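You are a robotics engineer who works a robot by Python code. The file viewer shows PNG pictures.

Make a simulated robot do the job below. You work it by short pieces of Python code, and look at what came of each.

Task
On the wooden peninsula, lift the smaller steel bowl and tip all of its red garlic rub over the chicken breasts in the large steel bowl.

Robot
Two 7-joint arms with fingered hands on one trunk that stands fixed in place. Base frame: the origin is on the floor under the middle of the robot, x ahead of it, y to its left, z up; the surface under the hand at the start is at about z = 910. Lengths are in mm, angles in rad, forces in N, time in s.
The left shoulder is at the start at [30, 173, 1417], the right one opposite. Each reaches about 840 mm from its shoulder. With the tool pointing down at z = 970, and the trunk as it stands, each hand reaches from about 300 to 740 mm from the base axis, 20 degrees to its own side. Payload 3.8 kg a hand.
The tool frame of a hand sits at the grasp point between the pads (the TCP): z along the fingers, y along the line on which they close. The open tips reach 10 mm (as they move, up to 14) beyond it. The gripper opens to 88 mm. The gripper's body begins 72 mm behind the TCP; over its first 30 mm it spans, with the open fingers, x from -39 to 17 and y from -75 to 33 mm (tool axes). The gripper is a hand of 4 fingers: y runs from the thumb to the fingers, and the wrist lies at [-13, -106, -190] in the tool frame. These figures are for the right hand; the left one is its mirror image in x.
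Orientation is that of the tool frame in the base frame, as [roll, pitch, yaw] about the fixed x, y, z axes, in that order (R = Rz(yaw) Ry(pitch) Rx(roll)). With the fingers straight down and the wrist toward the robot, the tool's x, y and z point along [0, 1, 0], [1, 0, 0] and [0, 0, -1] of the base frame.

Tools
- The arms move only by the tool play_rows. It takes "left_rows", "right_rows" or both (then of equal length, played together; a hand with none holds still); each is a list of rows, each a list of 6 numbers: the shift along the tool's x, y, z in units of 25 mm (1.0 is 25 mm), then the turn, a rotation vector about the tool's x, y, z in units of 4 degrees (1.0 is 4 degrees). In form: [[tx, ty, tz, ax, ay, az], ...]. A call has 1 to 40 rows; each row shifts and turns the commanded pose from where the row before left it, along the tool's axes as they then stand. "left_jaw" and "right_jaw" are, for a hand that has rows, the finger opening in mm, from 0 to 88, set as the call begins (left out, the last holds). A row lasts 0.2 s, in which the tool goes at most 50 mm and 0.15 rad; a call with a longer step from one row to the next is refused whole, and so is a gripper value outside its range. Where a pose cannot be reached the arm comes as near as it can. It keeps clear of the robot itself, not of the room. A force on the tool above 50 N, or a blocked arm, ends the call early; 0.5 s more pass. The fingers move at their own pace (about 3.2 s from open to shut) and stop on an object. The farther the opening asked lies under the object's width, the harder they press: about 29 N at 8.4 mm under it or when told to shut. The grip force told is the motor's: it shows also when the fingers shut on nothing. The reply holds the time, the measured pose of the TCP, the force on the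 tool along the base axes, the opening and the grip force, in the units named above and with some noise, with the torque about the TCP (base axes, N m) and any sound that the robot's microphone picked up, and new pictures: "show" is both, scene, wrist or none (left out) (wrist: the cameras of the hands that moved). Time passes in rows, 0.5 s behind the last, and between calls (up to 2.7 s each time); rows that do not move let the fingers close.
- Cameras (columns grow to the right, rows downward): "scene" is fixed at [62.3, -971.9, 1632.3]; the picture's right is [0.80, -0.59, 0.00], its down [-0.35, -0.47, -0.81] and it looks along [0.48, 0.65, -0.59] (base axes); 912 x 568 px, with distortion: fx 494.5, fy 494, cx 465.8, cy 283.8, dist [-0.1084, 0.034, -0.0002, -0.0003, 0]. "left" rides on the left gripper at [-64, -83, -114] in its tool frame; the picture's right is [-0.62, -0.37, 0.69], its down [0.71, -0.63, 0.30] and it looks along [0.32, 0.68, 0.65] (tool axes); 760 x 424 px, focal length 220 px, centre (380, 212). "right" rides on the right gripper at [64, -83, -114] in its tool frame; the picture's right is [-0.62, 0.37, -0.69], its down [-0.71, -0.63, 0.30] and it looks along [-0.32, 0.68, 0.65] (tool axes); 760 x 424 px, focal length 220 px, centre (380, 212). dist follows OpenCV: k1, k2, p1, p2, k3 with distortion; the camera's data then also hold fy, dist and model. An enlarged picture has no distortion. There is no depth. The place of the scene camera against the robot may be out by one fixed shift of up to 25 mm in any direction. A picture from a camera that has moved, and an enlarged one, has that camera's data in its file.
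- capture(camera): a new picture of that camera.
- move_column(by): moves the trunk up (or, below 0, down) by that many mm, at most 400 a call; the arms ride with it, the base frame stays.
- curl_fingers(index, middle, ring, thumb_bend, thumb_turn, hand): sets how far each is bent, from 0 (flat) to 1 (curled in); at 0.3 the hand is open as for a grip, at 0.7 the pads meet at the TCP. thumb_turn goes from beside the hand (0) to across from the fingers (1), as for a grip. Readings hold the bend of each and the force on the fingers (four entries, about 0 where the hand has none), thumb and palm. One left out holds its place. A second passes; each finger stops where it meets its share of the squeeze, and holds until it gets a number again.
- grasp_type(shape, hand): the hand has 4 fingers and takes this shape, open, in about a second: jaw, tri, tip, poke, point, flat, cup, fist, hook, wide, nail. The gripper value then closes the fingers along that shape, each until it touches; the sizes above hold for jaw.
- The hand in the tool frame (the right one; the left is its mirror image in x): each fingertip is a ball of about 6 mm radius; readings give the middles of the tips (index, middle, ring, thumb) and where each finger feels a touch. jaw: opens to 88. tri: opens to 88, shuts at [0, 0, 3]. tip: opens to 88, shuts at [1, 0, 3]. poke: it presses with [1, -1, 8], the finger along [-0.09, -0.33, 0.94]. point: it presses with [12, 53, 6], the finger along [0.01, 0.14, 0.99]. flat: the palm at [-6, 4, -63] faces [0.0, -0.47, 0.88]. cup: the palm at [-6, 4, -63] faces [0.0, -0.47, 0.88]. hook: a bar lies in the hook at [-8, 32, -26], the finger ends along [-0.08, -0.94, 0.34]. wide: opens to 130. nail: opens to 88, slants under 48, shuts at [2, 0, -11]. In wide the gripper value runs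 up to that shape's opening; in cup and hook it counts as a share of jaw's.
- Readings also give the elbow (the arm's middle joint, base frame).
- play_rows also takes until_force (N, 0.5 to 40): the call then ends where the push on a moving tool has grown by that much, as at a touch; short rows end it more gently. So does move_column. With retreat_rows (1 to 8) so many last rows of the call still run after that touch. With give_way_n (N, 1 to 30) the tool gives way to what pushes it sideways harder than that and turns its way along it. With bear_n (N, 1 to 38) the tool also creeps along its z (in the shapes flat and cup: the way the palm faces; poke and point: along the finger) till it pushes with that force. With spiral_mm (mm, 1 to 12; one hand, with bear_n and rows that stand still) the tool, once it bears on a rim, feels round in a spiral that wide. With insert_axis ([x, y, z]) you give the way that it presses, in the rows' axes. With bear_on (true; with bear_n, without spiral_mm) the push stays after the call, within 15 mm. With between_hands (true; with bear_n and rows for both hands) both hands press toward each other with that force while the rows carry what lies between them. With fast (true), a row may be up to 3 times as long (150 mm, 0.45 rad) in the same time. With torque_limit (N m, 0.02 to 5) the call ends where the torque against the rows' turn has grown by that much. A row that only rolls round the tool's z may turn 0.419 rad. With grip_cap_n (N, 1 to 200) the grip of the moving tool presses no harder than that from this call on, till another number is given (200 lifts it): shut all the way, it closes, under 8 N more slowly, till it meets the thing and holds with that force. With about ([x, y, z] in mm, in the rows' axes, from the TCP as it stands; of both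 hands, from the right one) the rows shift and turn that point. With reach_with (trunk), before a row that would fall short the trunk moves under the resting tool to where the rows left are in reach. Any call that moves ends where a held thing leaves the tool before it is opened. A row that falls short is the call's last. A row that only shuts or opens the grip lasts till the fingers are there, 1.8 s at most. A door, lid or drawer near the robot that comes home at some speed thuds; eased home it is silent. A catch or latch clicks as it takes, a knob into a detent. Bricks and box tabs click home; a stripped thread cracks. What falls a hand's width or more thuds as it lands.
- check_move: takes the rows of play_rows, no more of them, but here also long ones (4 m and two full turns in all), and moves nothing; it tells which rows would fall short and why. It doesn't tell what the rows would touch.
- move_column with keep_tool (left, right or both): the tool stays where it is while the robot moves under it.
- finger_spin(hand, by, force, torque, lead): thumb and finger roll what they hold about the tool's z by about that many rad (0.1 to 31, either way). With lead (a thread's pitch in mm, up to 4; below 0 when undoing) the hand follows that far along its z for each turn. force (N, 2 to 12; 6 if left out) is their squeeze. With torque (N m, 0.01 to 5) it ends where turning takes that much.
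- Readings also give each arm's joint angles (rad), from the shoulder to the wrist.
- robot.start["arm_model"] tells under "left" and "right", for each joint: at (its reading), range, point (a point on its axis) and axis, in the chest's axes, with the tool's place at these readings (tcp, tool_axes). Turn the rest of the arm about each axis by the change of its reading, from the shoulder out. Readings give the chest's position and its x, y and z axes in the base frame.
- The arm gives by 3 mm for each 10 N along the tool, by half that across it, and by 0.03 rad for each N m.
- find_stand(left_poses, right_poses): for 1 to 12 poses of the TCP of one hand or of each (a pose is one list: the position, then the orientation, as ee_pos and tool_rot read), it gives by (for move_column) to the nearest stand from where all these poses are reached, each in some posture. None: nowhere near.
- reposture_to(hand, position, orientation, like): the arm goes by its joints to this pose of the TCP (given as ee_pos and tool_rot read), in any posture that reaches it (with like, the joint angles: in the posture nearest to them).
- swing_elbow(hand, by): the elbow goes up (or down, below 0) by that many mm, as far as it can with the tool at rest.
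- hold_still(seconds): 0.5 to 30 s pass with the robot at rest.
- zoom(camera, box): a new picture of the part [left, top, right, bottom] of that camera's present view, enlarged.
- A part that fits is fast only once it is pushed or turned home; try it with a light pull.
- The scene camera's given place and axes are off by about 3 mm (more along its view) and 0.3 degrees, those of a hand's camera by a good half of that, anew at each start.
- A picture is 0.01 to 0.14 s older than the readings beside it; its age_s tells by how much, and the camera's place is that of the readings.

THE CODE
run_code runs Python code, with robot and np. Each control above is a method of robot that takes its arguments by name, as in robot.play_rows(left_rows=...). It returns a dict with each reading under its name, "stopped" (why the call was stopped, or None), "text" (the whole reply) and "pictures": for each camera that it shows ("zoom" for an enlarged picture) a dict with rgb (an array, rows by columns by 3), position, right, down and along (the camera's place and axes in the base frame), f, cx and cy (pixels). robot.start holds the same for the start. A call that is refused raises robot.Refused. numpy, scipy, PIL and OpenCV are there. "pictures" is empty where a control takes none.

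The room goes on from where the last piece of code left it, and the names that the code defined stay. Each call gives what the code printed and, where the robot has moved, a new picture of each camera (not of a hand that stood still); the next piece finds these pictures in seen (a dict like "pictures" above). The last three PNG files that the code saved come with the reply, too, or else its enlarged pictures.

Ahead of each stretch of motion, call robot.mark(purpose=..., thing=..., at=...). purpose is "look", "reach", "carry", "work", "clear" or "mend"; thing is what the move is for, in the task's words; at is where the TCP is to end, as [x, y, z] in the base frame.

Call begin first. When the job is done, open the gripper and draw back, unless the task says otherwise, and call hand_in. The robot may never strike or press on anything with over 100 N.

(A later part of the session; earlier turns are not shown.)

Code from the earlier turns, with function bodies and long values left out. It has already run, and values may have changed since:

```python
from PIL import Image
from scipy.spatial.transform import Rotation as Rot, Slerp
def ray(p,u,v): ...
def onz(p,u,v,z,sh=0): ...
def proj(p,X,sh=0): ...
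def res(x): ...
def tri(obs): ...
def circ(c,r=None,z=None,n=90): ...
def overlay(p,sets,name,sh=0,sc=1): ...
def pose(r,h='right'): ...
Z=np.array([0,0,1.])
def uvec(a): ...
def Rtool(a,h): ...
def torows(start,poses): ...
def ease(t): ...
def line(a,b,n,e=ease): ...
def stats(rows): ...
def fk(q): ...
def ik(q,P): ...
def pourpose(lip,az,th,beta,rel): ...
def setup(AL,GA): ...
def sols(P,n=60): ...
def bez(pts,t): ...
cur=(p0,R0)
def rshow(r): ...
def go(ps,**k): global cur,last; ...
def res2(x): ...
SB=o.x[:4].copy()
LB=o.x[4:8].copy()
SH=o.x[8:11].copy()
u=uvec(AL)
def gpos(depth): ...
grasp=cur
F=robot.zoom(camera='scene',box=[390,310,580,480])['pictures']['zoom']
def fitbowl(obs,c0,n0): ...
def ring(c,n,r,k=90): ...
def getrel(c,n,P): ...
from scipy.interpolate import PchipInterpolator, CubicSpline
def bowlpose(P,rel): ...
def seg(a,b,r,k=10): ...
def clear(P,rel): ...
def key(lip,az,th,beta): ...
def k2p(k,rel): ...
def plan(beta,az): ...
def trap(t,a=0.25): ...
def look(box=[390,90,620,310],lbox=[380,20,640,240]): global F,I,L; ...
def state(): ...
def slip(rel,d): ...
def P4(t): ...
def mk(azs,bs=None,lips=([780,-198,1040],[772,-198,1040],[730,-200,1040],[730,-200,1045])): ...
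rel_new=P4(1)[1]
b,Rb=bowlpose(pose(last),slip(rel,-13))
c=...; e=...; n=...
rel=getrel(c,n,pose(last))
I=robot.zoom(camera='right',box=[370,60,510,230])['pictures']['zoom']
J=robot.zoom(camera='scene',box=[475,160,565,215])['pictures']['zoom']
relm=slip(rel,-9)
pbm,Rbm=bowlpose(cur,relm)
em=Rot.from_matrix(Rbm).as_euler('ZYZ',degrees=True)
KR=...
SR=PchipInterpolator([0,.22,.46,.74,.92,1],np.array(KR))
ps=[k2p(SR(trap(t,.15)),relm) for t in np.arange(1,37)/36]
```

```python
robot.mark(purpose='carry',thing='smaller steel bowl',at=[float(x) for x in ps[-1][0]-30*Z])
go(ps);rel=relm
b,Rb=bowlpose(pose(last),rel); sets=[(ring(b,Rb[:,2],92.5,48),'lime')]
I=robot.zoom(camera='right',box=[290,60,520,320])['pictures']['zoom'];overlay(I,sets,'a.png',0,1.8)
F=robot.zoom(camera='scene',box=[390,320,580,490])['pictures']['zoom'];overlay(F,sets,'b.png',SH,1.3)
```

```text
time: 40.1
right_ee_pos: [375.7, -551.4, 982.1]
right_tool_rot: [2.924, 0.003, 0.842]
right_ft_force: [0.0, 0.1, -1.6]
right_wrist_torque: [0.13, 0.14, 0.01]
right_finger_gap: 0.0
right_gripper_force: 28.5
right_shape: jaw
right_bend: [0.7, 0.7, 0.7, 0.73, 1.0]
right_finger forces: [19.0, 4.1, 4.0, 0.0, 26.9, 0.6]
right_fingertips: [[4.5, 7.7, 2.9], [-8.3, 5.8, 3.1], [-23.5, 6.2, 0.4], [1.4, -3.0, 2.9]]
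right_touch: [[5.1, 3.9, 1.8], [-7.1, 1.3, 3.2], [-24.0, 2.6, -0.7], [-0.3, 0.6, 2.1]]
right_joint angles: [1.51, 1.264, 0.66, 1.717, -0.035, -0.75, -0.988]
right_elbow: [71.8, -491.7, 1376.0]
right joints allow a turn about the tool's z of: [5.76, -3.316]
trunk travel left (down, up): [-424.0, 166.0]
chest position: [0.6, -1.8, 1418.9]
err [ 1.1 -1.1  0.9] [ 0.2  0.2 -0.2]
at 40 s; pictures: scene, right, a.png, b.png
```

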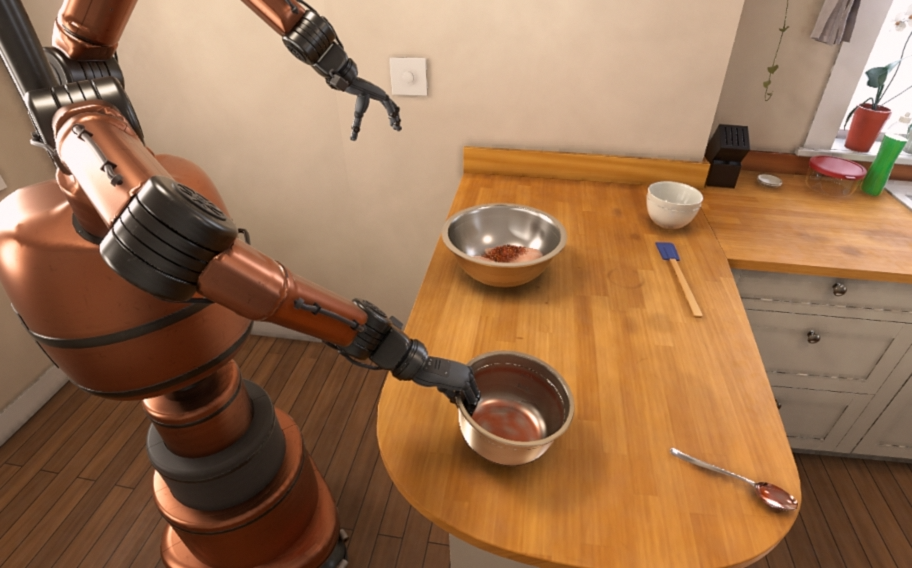

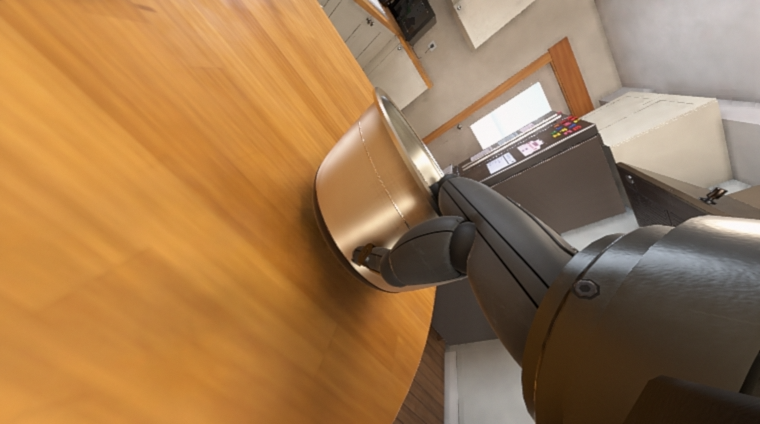

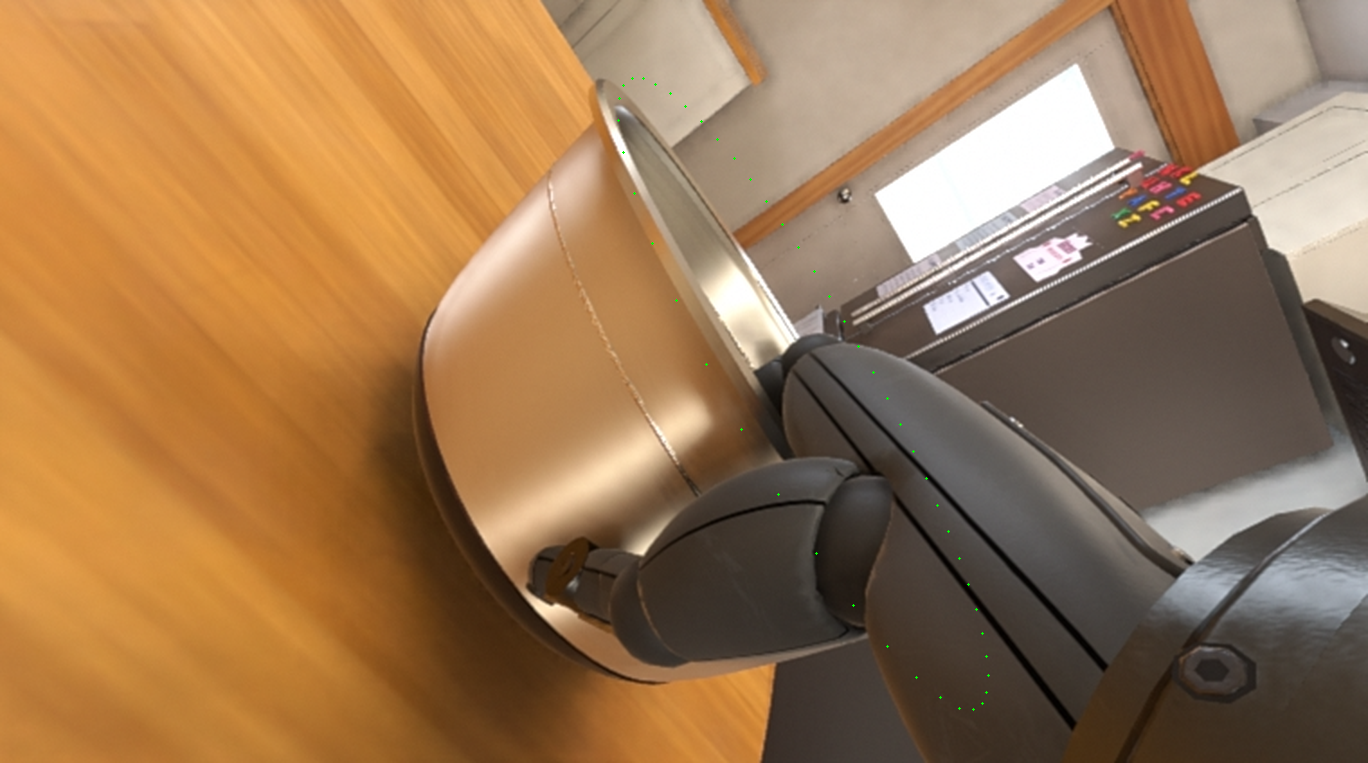

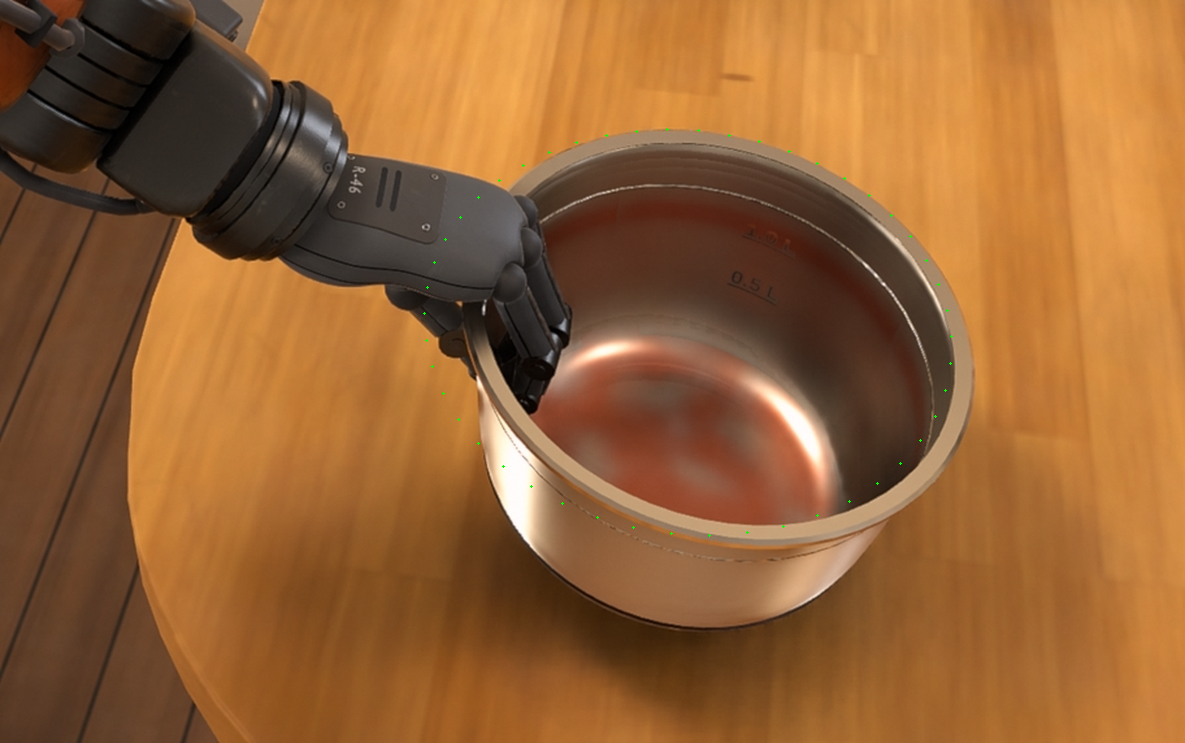

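```python
c,n,e=fitbowl([(F,[(520,181),(590,141),(680,129),(770,145),(870,196),(945,280),(974,375),(950,455),(870,522),(760,543),(640,525),(540,468),(478,385),(462,315)],SH,1.3,92.5),(I,[(602,79),(675,147),(745,250),(795,332)],0,1.8,92.5)],b,Rb[:,2])
print(c,n,e); rel=getrel(c,n,pose(last));print(rel)
Rb0=Rot.from_euler('z',-57,degrees=True).as_matrix()
def place(dz): return np.array([SB[0]-1,SB[1]+1,1011.5+dz])+Rb0@rel[0],Rb0@rel[1]
print(place(0)[0],grasp[0],np.degrees(Rot.from_matrix(place(0)[1]@cur[1].T).as_rotvec()))
assert e<3
robot.mark(purpose='carry',thing='smaller steel bowl',at=[float(x) for x in place(0)[0]])
ps=line(cur,place(5),7,lambda t:trap(t,.2))+[place(d) for d in (3.5,2,0.5,-1,-2)]
go(ps,until_force=4)
F=robot.zoom(camera='scene',box=[390,340,580,490])['pictures']['zoom'];overlay(F,[(circ(SB),'lime')],'b.png',SH,1.3)
```

```text
[ 425.76169672 -612.81239294 1033.11206109] [ 0.06893451 -0.10171097  0.99242275] 1.467078415730307
(array([-7.23950479e+01,  2.71176422e-17, -6.03228224e+01]), array([[-0.14694779,  0.93185925,  0.33172982],
       [ 0.98859553,  0.14952995,  0.01787919],
       [-0.03294266,  0.33057393, -0.94320499]]))
[ 371.9929416  -546.83858586  951.17717763] [ 367.61163487 -544.26106954  950.48183338] [-5.85205183 -3.45228374 -6.8259773 ]
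time: 43.6
right_ee_pos: [370.2, -546.2, 951.6]
right_tool_rot: [2.799, 0.032, 0.723]
right_ft_force: [-0.6, -0.1, 0.6]
right_wrist_torque: [0.06, 0.01, 0.0]
right_finger_gap: 0.0
right_gripper_force: 28.7
right_shape: jaw
right_bend: [0.7, 0.7, 0.7, 0.73, 1.0]
right_finger forces: [18.0, 3.9, 3.4, 0.0, 25.6, 0.6]
right_fingertips: [[4.5, 7.7, 2.9], [-8.1, 5.1, 3.1], [-23.5, 6.2, 0.4], [1.4, -3.0, 2.9]]
right_touch: [[5.5, 4.6, 1.9], [-8.1, 0.7, 3.5], [-23.1, 1.7, -0.5], [0.1, 0.3, 1.1]]
right_joint angles: [1.515, 1.426, 0.661, 1.672, -0.164, -0.988, -0.937]
right_elbow: [71.4, -481.1, 1323.1]
right joints allow a turn about the tool's z of: [5.411, -4.014]
trunk travel left (down, up): [-424.0, 166.0]
chest position: [-0.2, -0.8, 1416.4]
err [-1.8  0.6  2.4] [-0.2 -0.2 -0. ]
at 44 s; pictures: scene, right, b.png
```

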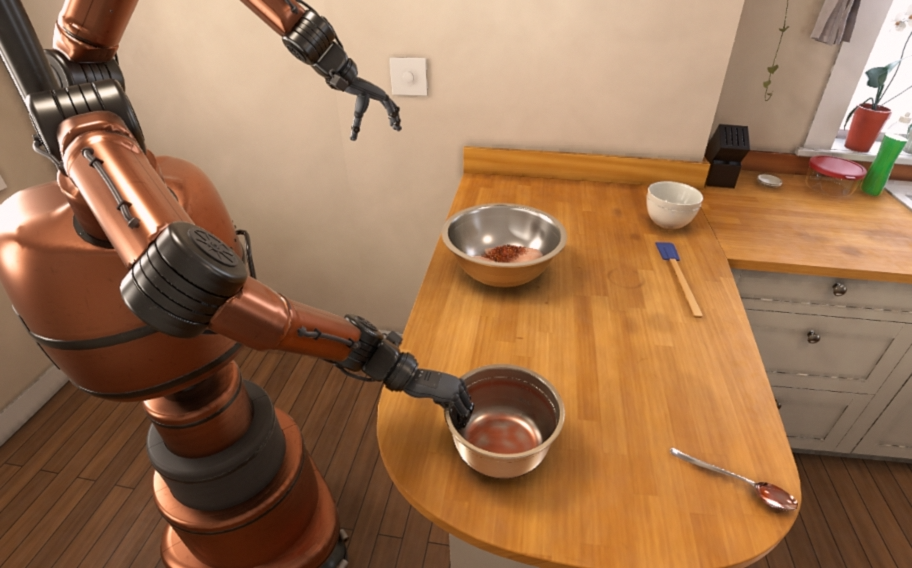

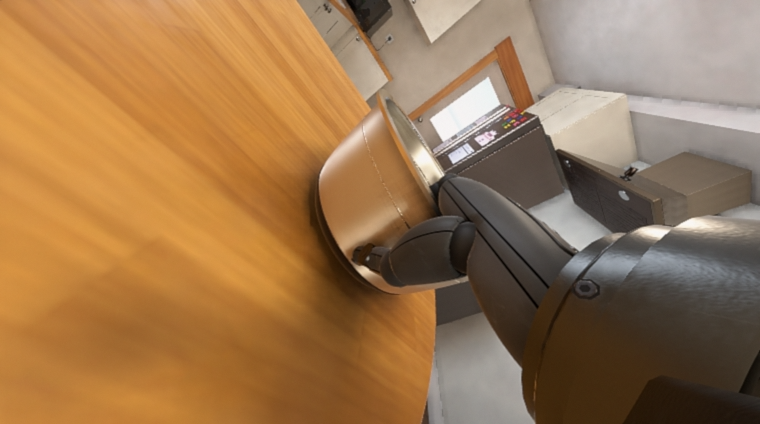

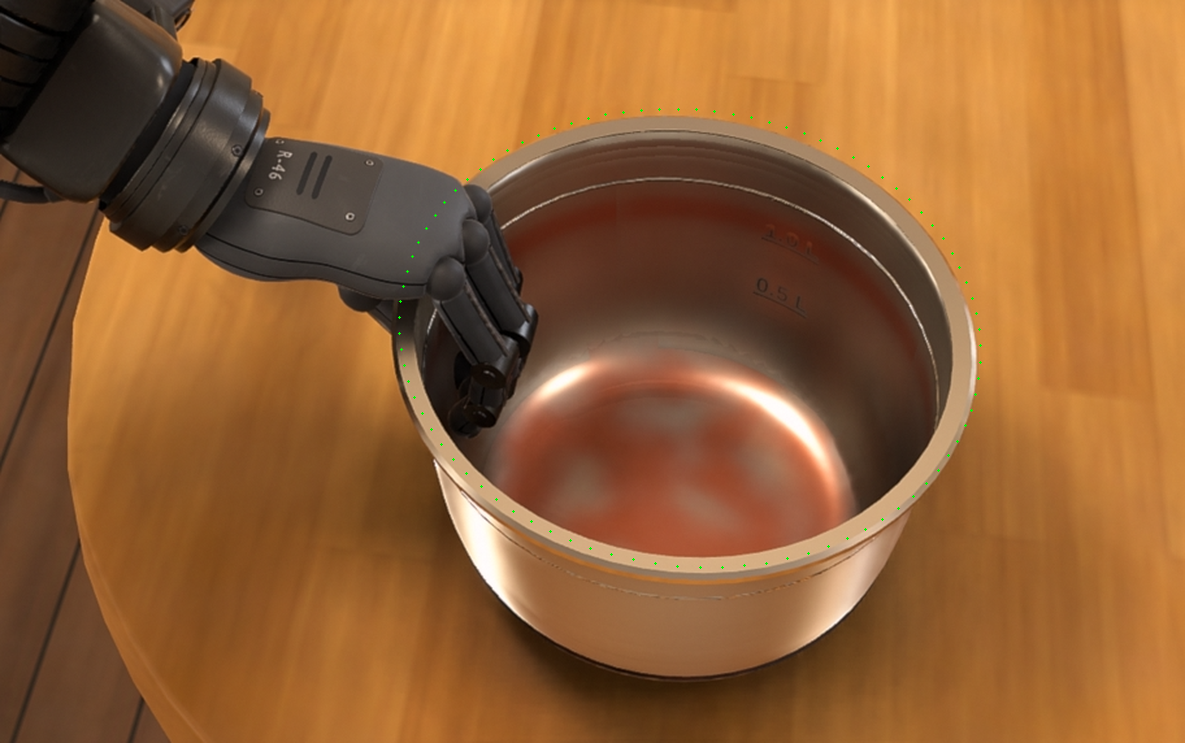

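```python
pa=cur[0].copy();Ra=cur[1];pend=pa+200*Z-45*u
robot.mark(purpose='clear',thing='smaller steel bowl',at=[float(x) for x in pend])
go([cur],right_jaw=44)
assert last['right_finger_gap']>30
ps=[(bez([pa,pa+120*Z-14*u,pend],ease(t)),Ra) for t in np.arange(1,12)/11]
go(ps,right_jaw=88)
F=robot.zoom(camera='scene',box=[430,345,590,490])['pictures']['zoom'];overlay(F,[(circ(SB),'lime')],'a.png',SH,1.2)
L=robot.zoom(camera='left',box=[380,20,700,260])['pictures']['zoom'];overlay(L,[],'b.png',0,1.8)
F2=robot.zoom(camera='scene',box=[400,170,640,360])['pictures']['zoom'];overlay(F2,[(circ(LB),'cyan')],'c.png',SH,1.4)
```

```text
time: 44.9
right_ee_pos: [370.3, -546.4, 951.3]
right_tool_rot: [2.808, 0.031, 0.725]
right_ft_force: [-0.5, 0.2, 1.5]
right_mean force: [-0.25, 0.18, 0.21]
right_wrist_torque: [0.03, -0.02, -0.03]
right_finger_gap: 43.9
right_gripper_force: 0.0
right_shape: jaw
right_bend: [0.5, 0.5, 0.5, 0.51, 1.0]
right_finger forces: [0.0, 0.0, 0.1, 0.0, 0.1, 0.5]
right_fingertips: [[5.1, 28.3, 3.6], [-8.5, 27.7, 2.4], [-23.0, 28.3, -0.2], [-0.8, -28.8, 2.5]]
right_joint angles: [1.511, 1.422, 0.661, 1.669, -0.152, -0.981, -0.942]
right_elbow: [74.7, -483.1, 1325.2]
right joints allow a turn about the tool's z of: [5.411, -4.014]
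trunk travel left (down, up): [-424.0, 166.0]
chest position: [-0.3, -0.7, 1416.4]
err [-1.7  0.4  2.1] [0.2 0.  0.1]
time: 47.5
right_ee_pos: [342.0, -511.2, 1150.2]
right_tool_rot: [2.809, 0.033, 0.722]
right_ft_force: [-1.1, -0.1, -0.3]
right_wrist_torque: [-0.01, 0.0, 0.02]
right_finger_gap: 87.9
right_gripper_force: 0.1
right_shape: jaw
right_bend: [0.3, 0.3, 0.3, 0.33, 0.97]
right_finger forces: [0.0, 0.1, 0.0, 0.0, 0.0, 0.1]
right_fingertips: [[5.5, 50.6, 2.4], [-10.8, 49.6, 2.9], [-23.1, 51.8, 1.3], [-0.6, -50.2, 1.0]]
right_joint angles: [1.656, 0.867, 0.89, 2.293, 0.195, -1.11, -0.974]
right_elbow: [34.7, -486.9, 1510.4]
right joints allow a turn about the tool's z of: [5.585, -4.363]
trunk travel left (down, up): [-424.0, 166.0]
chest position: [-0.3, -0.7, 1416.4]
err [-1.1  1.2  1. ] [ 0.2  0.2 -0.1]
at 48 s; pictures: scene, right, a.png, b.png, c.png
```

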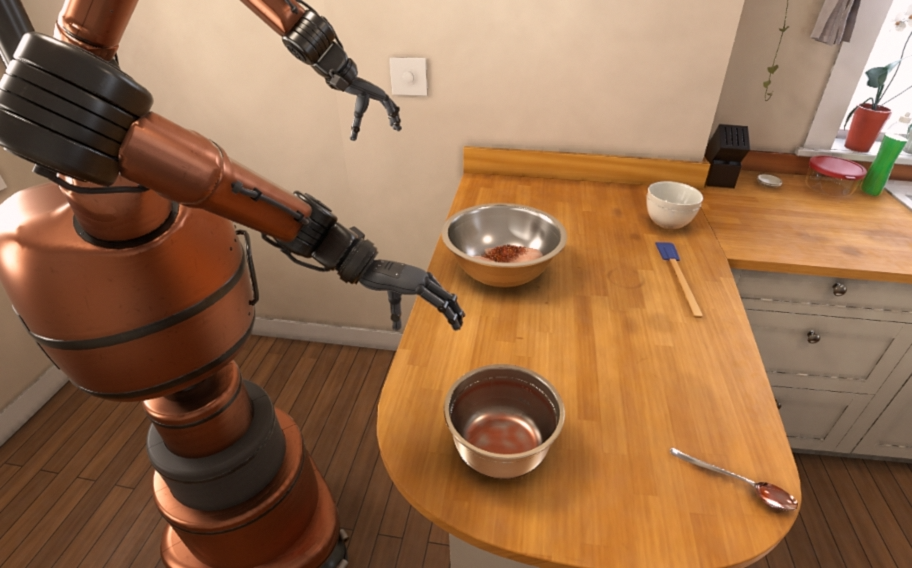

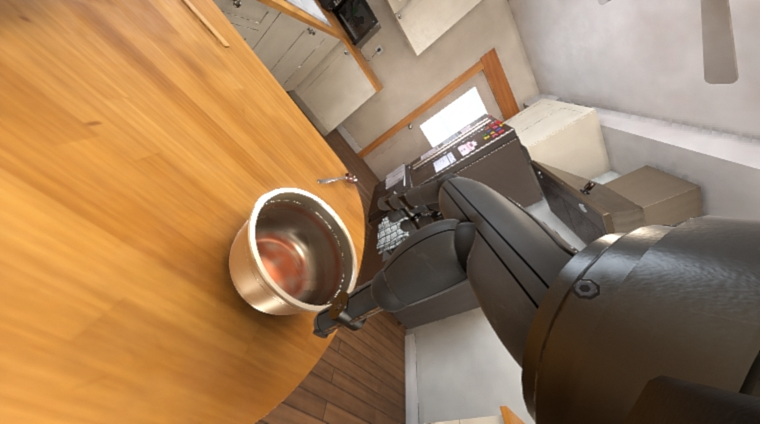

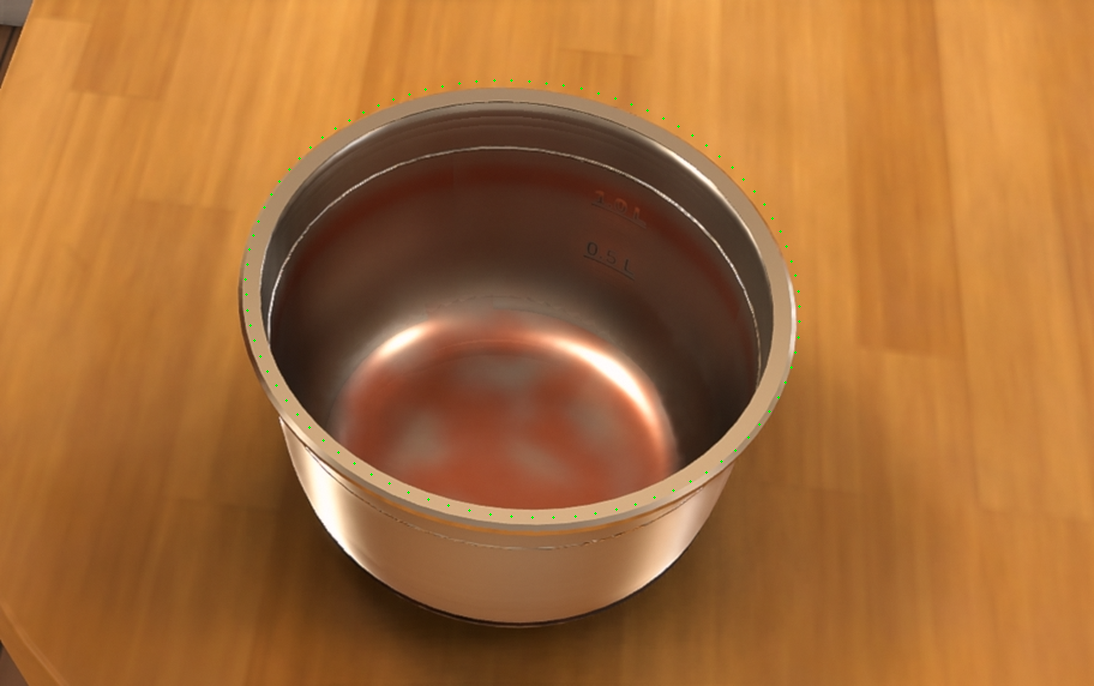

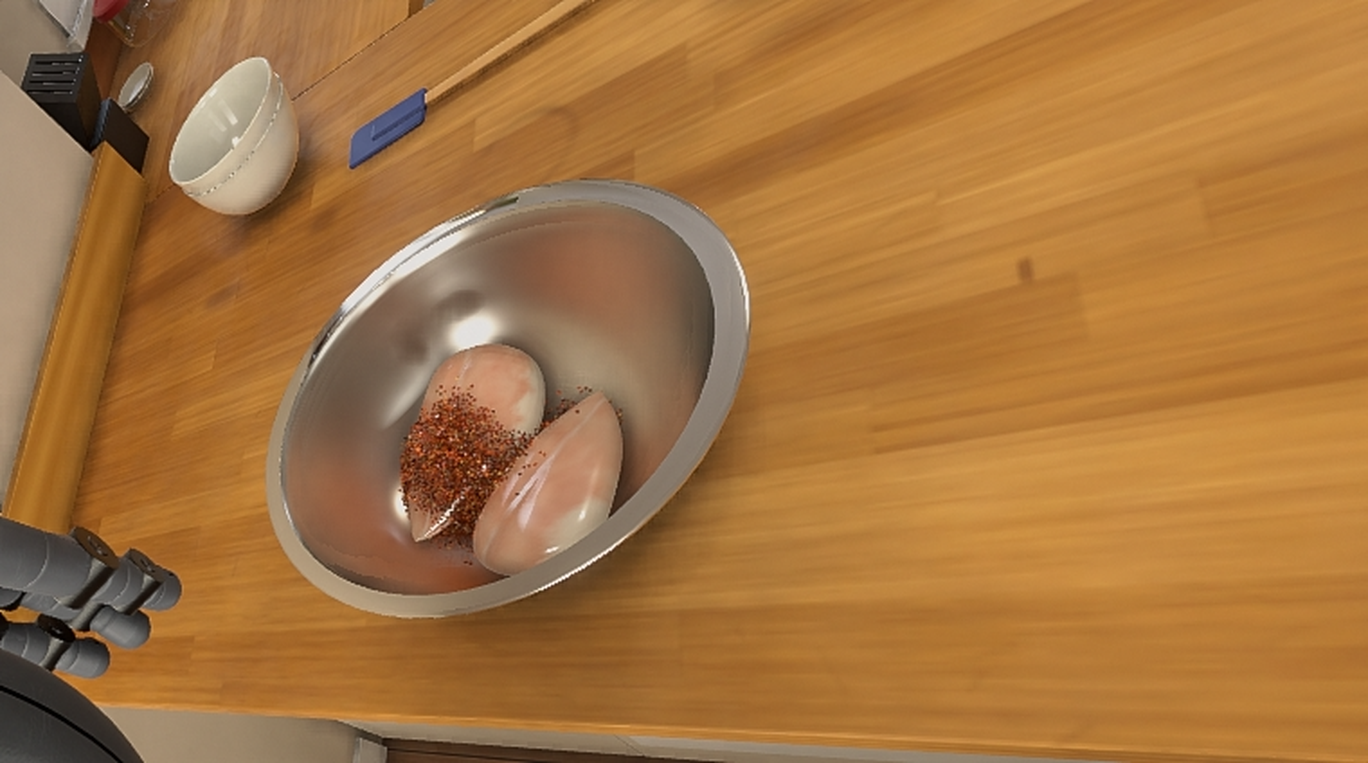

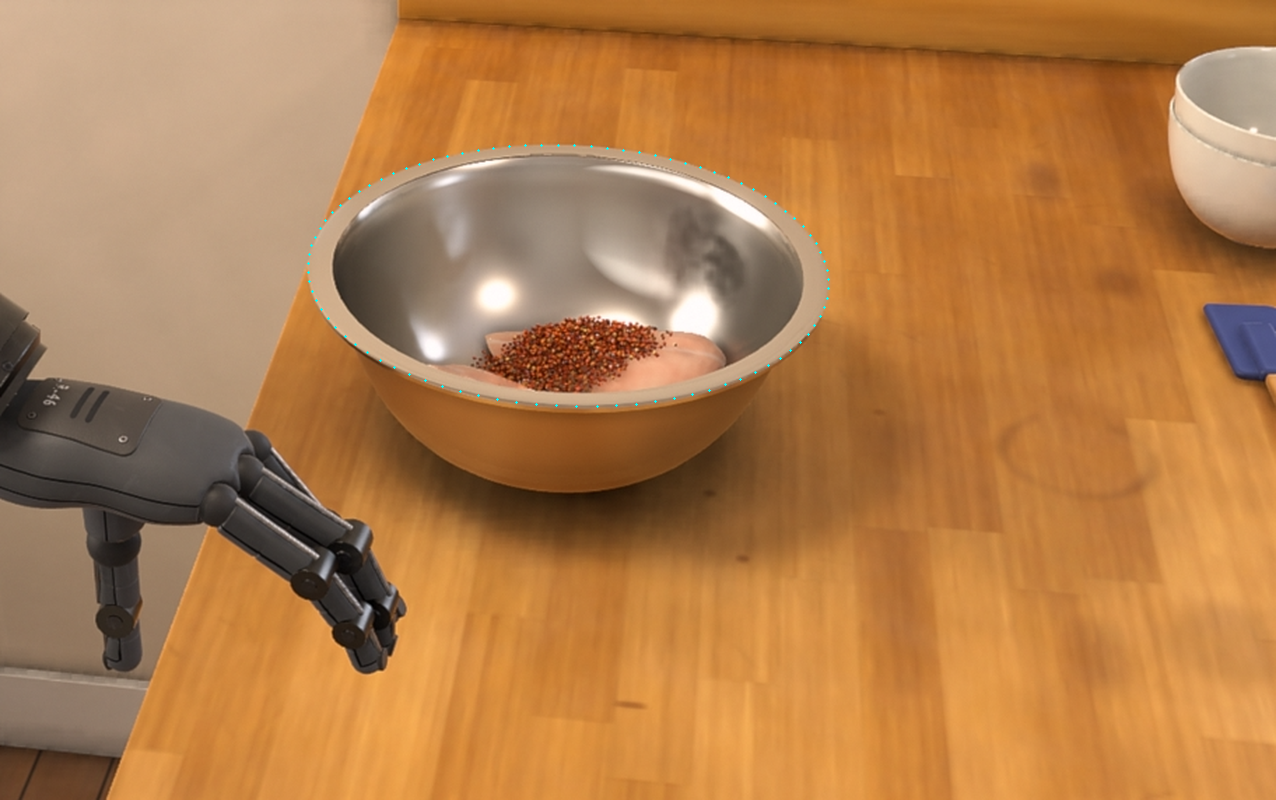

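Request:
hand_in()

```text
Handed in.
```

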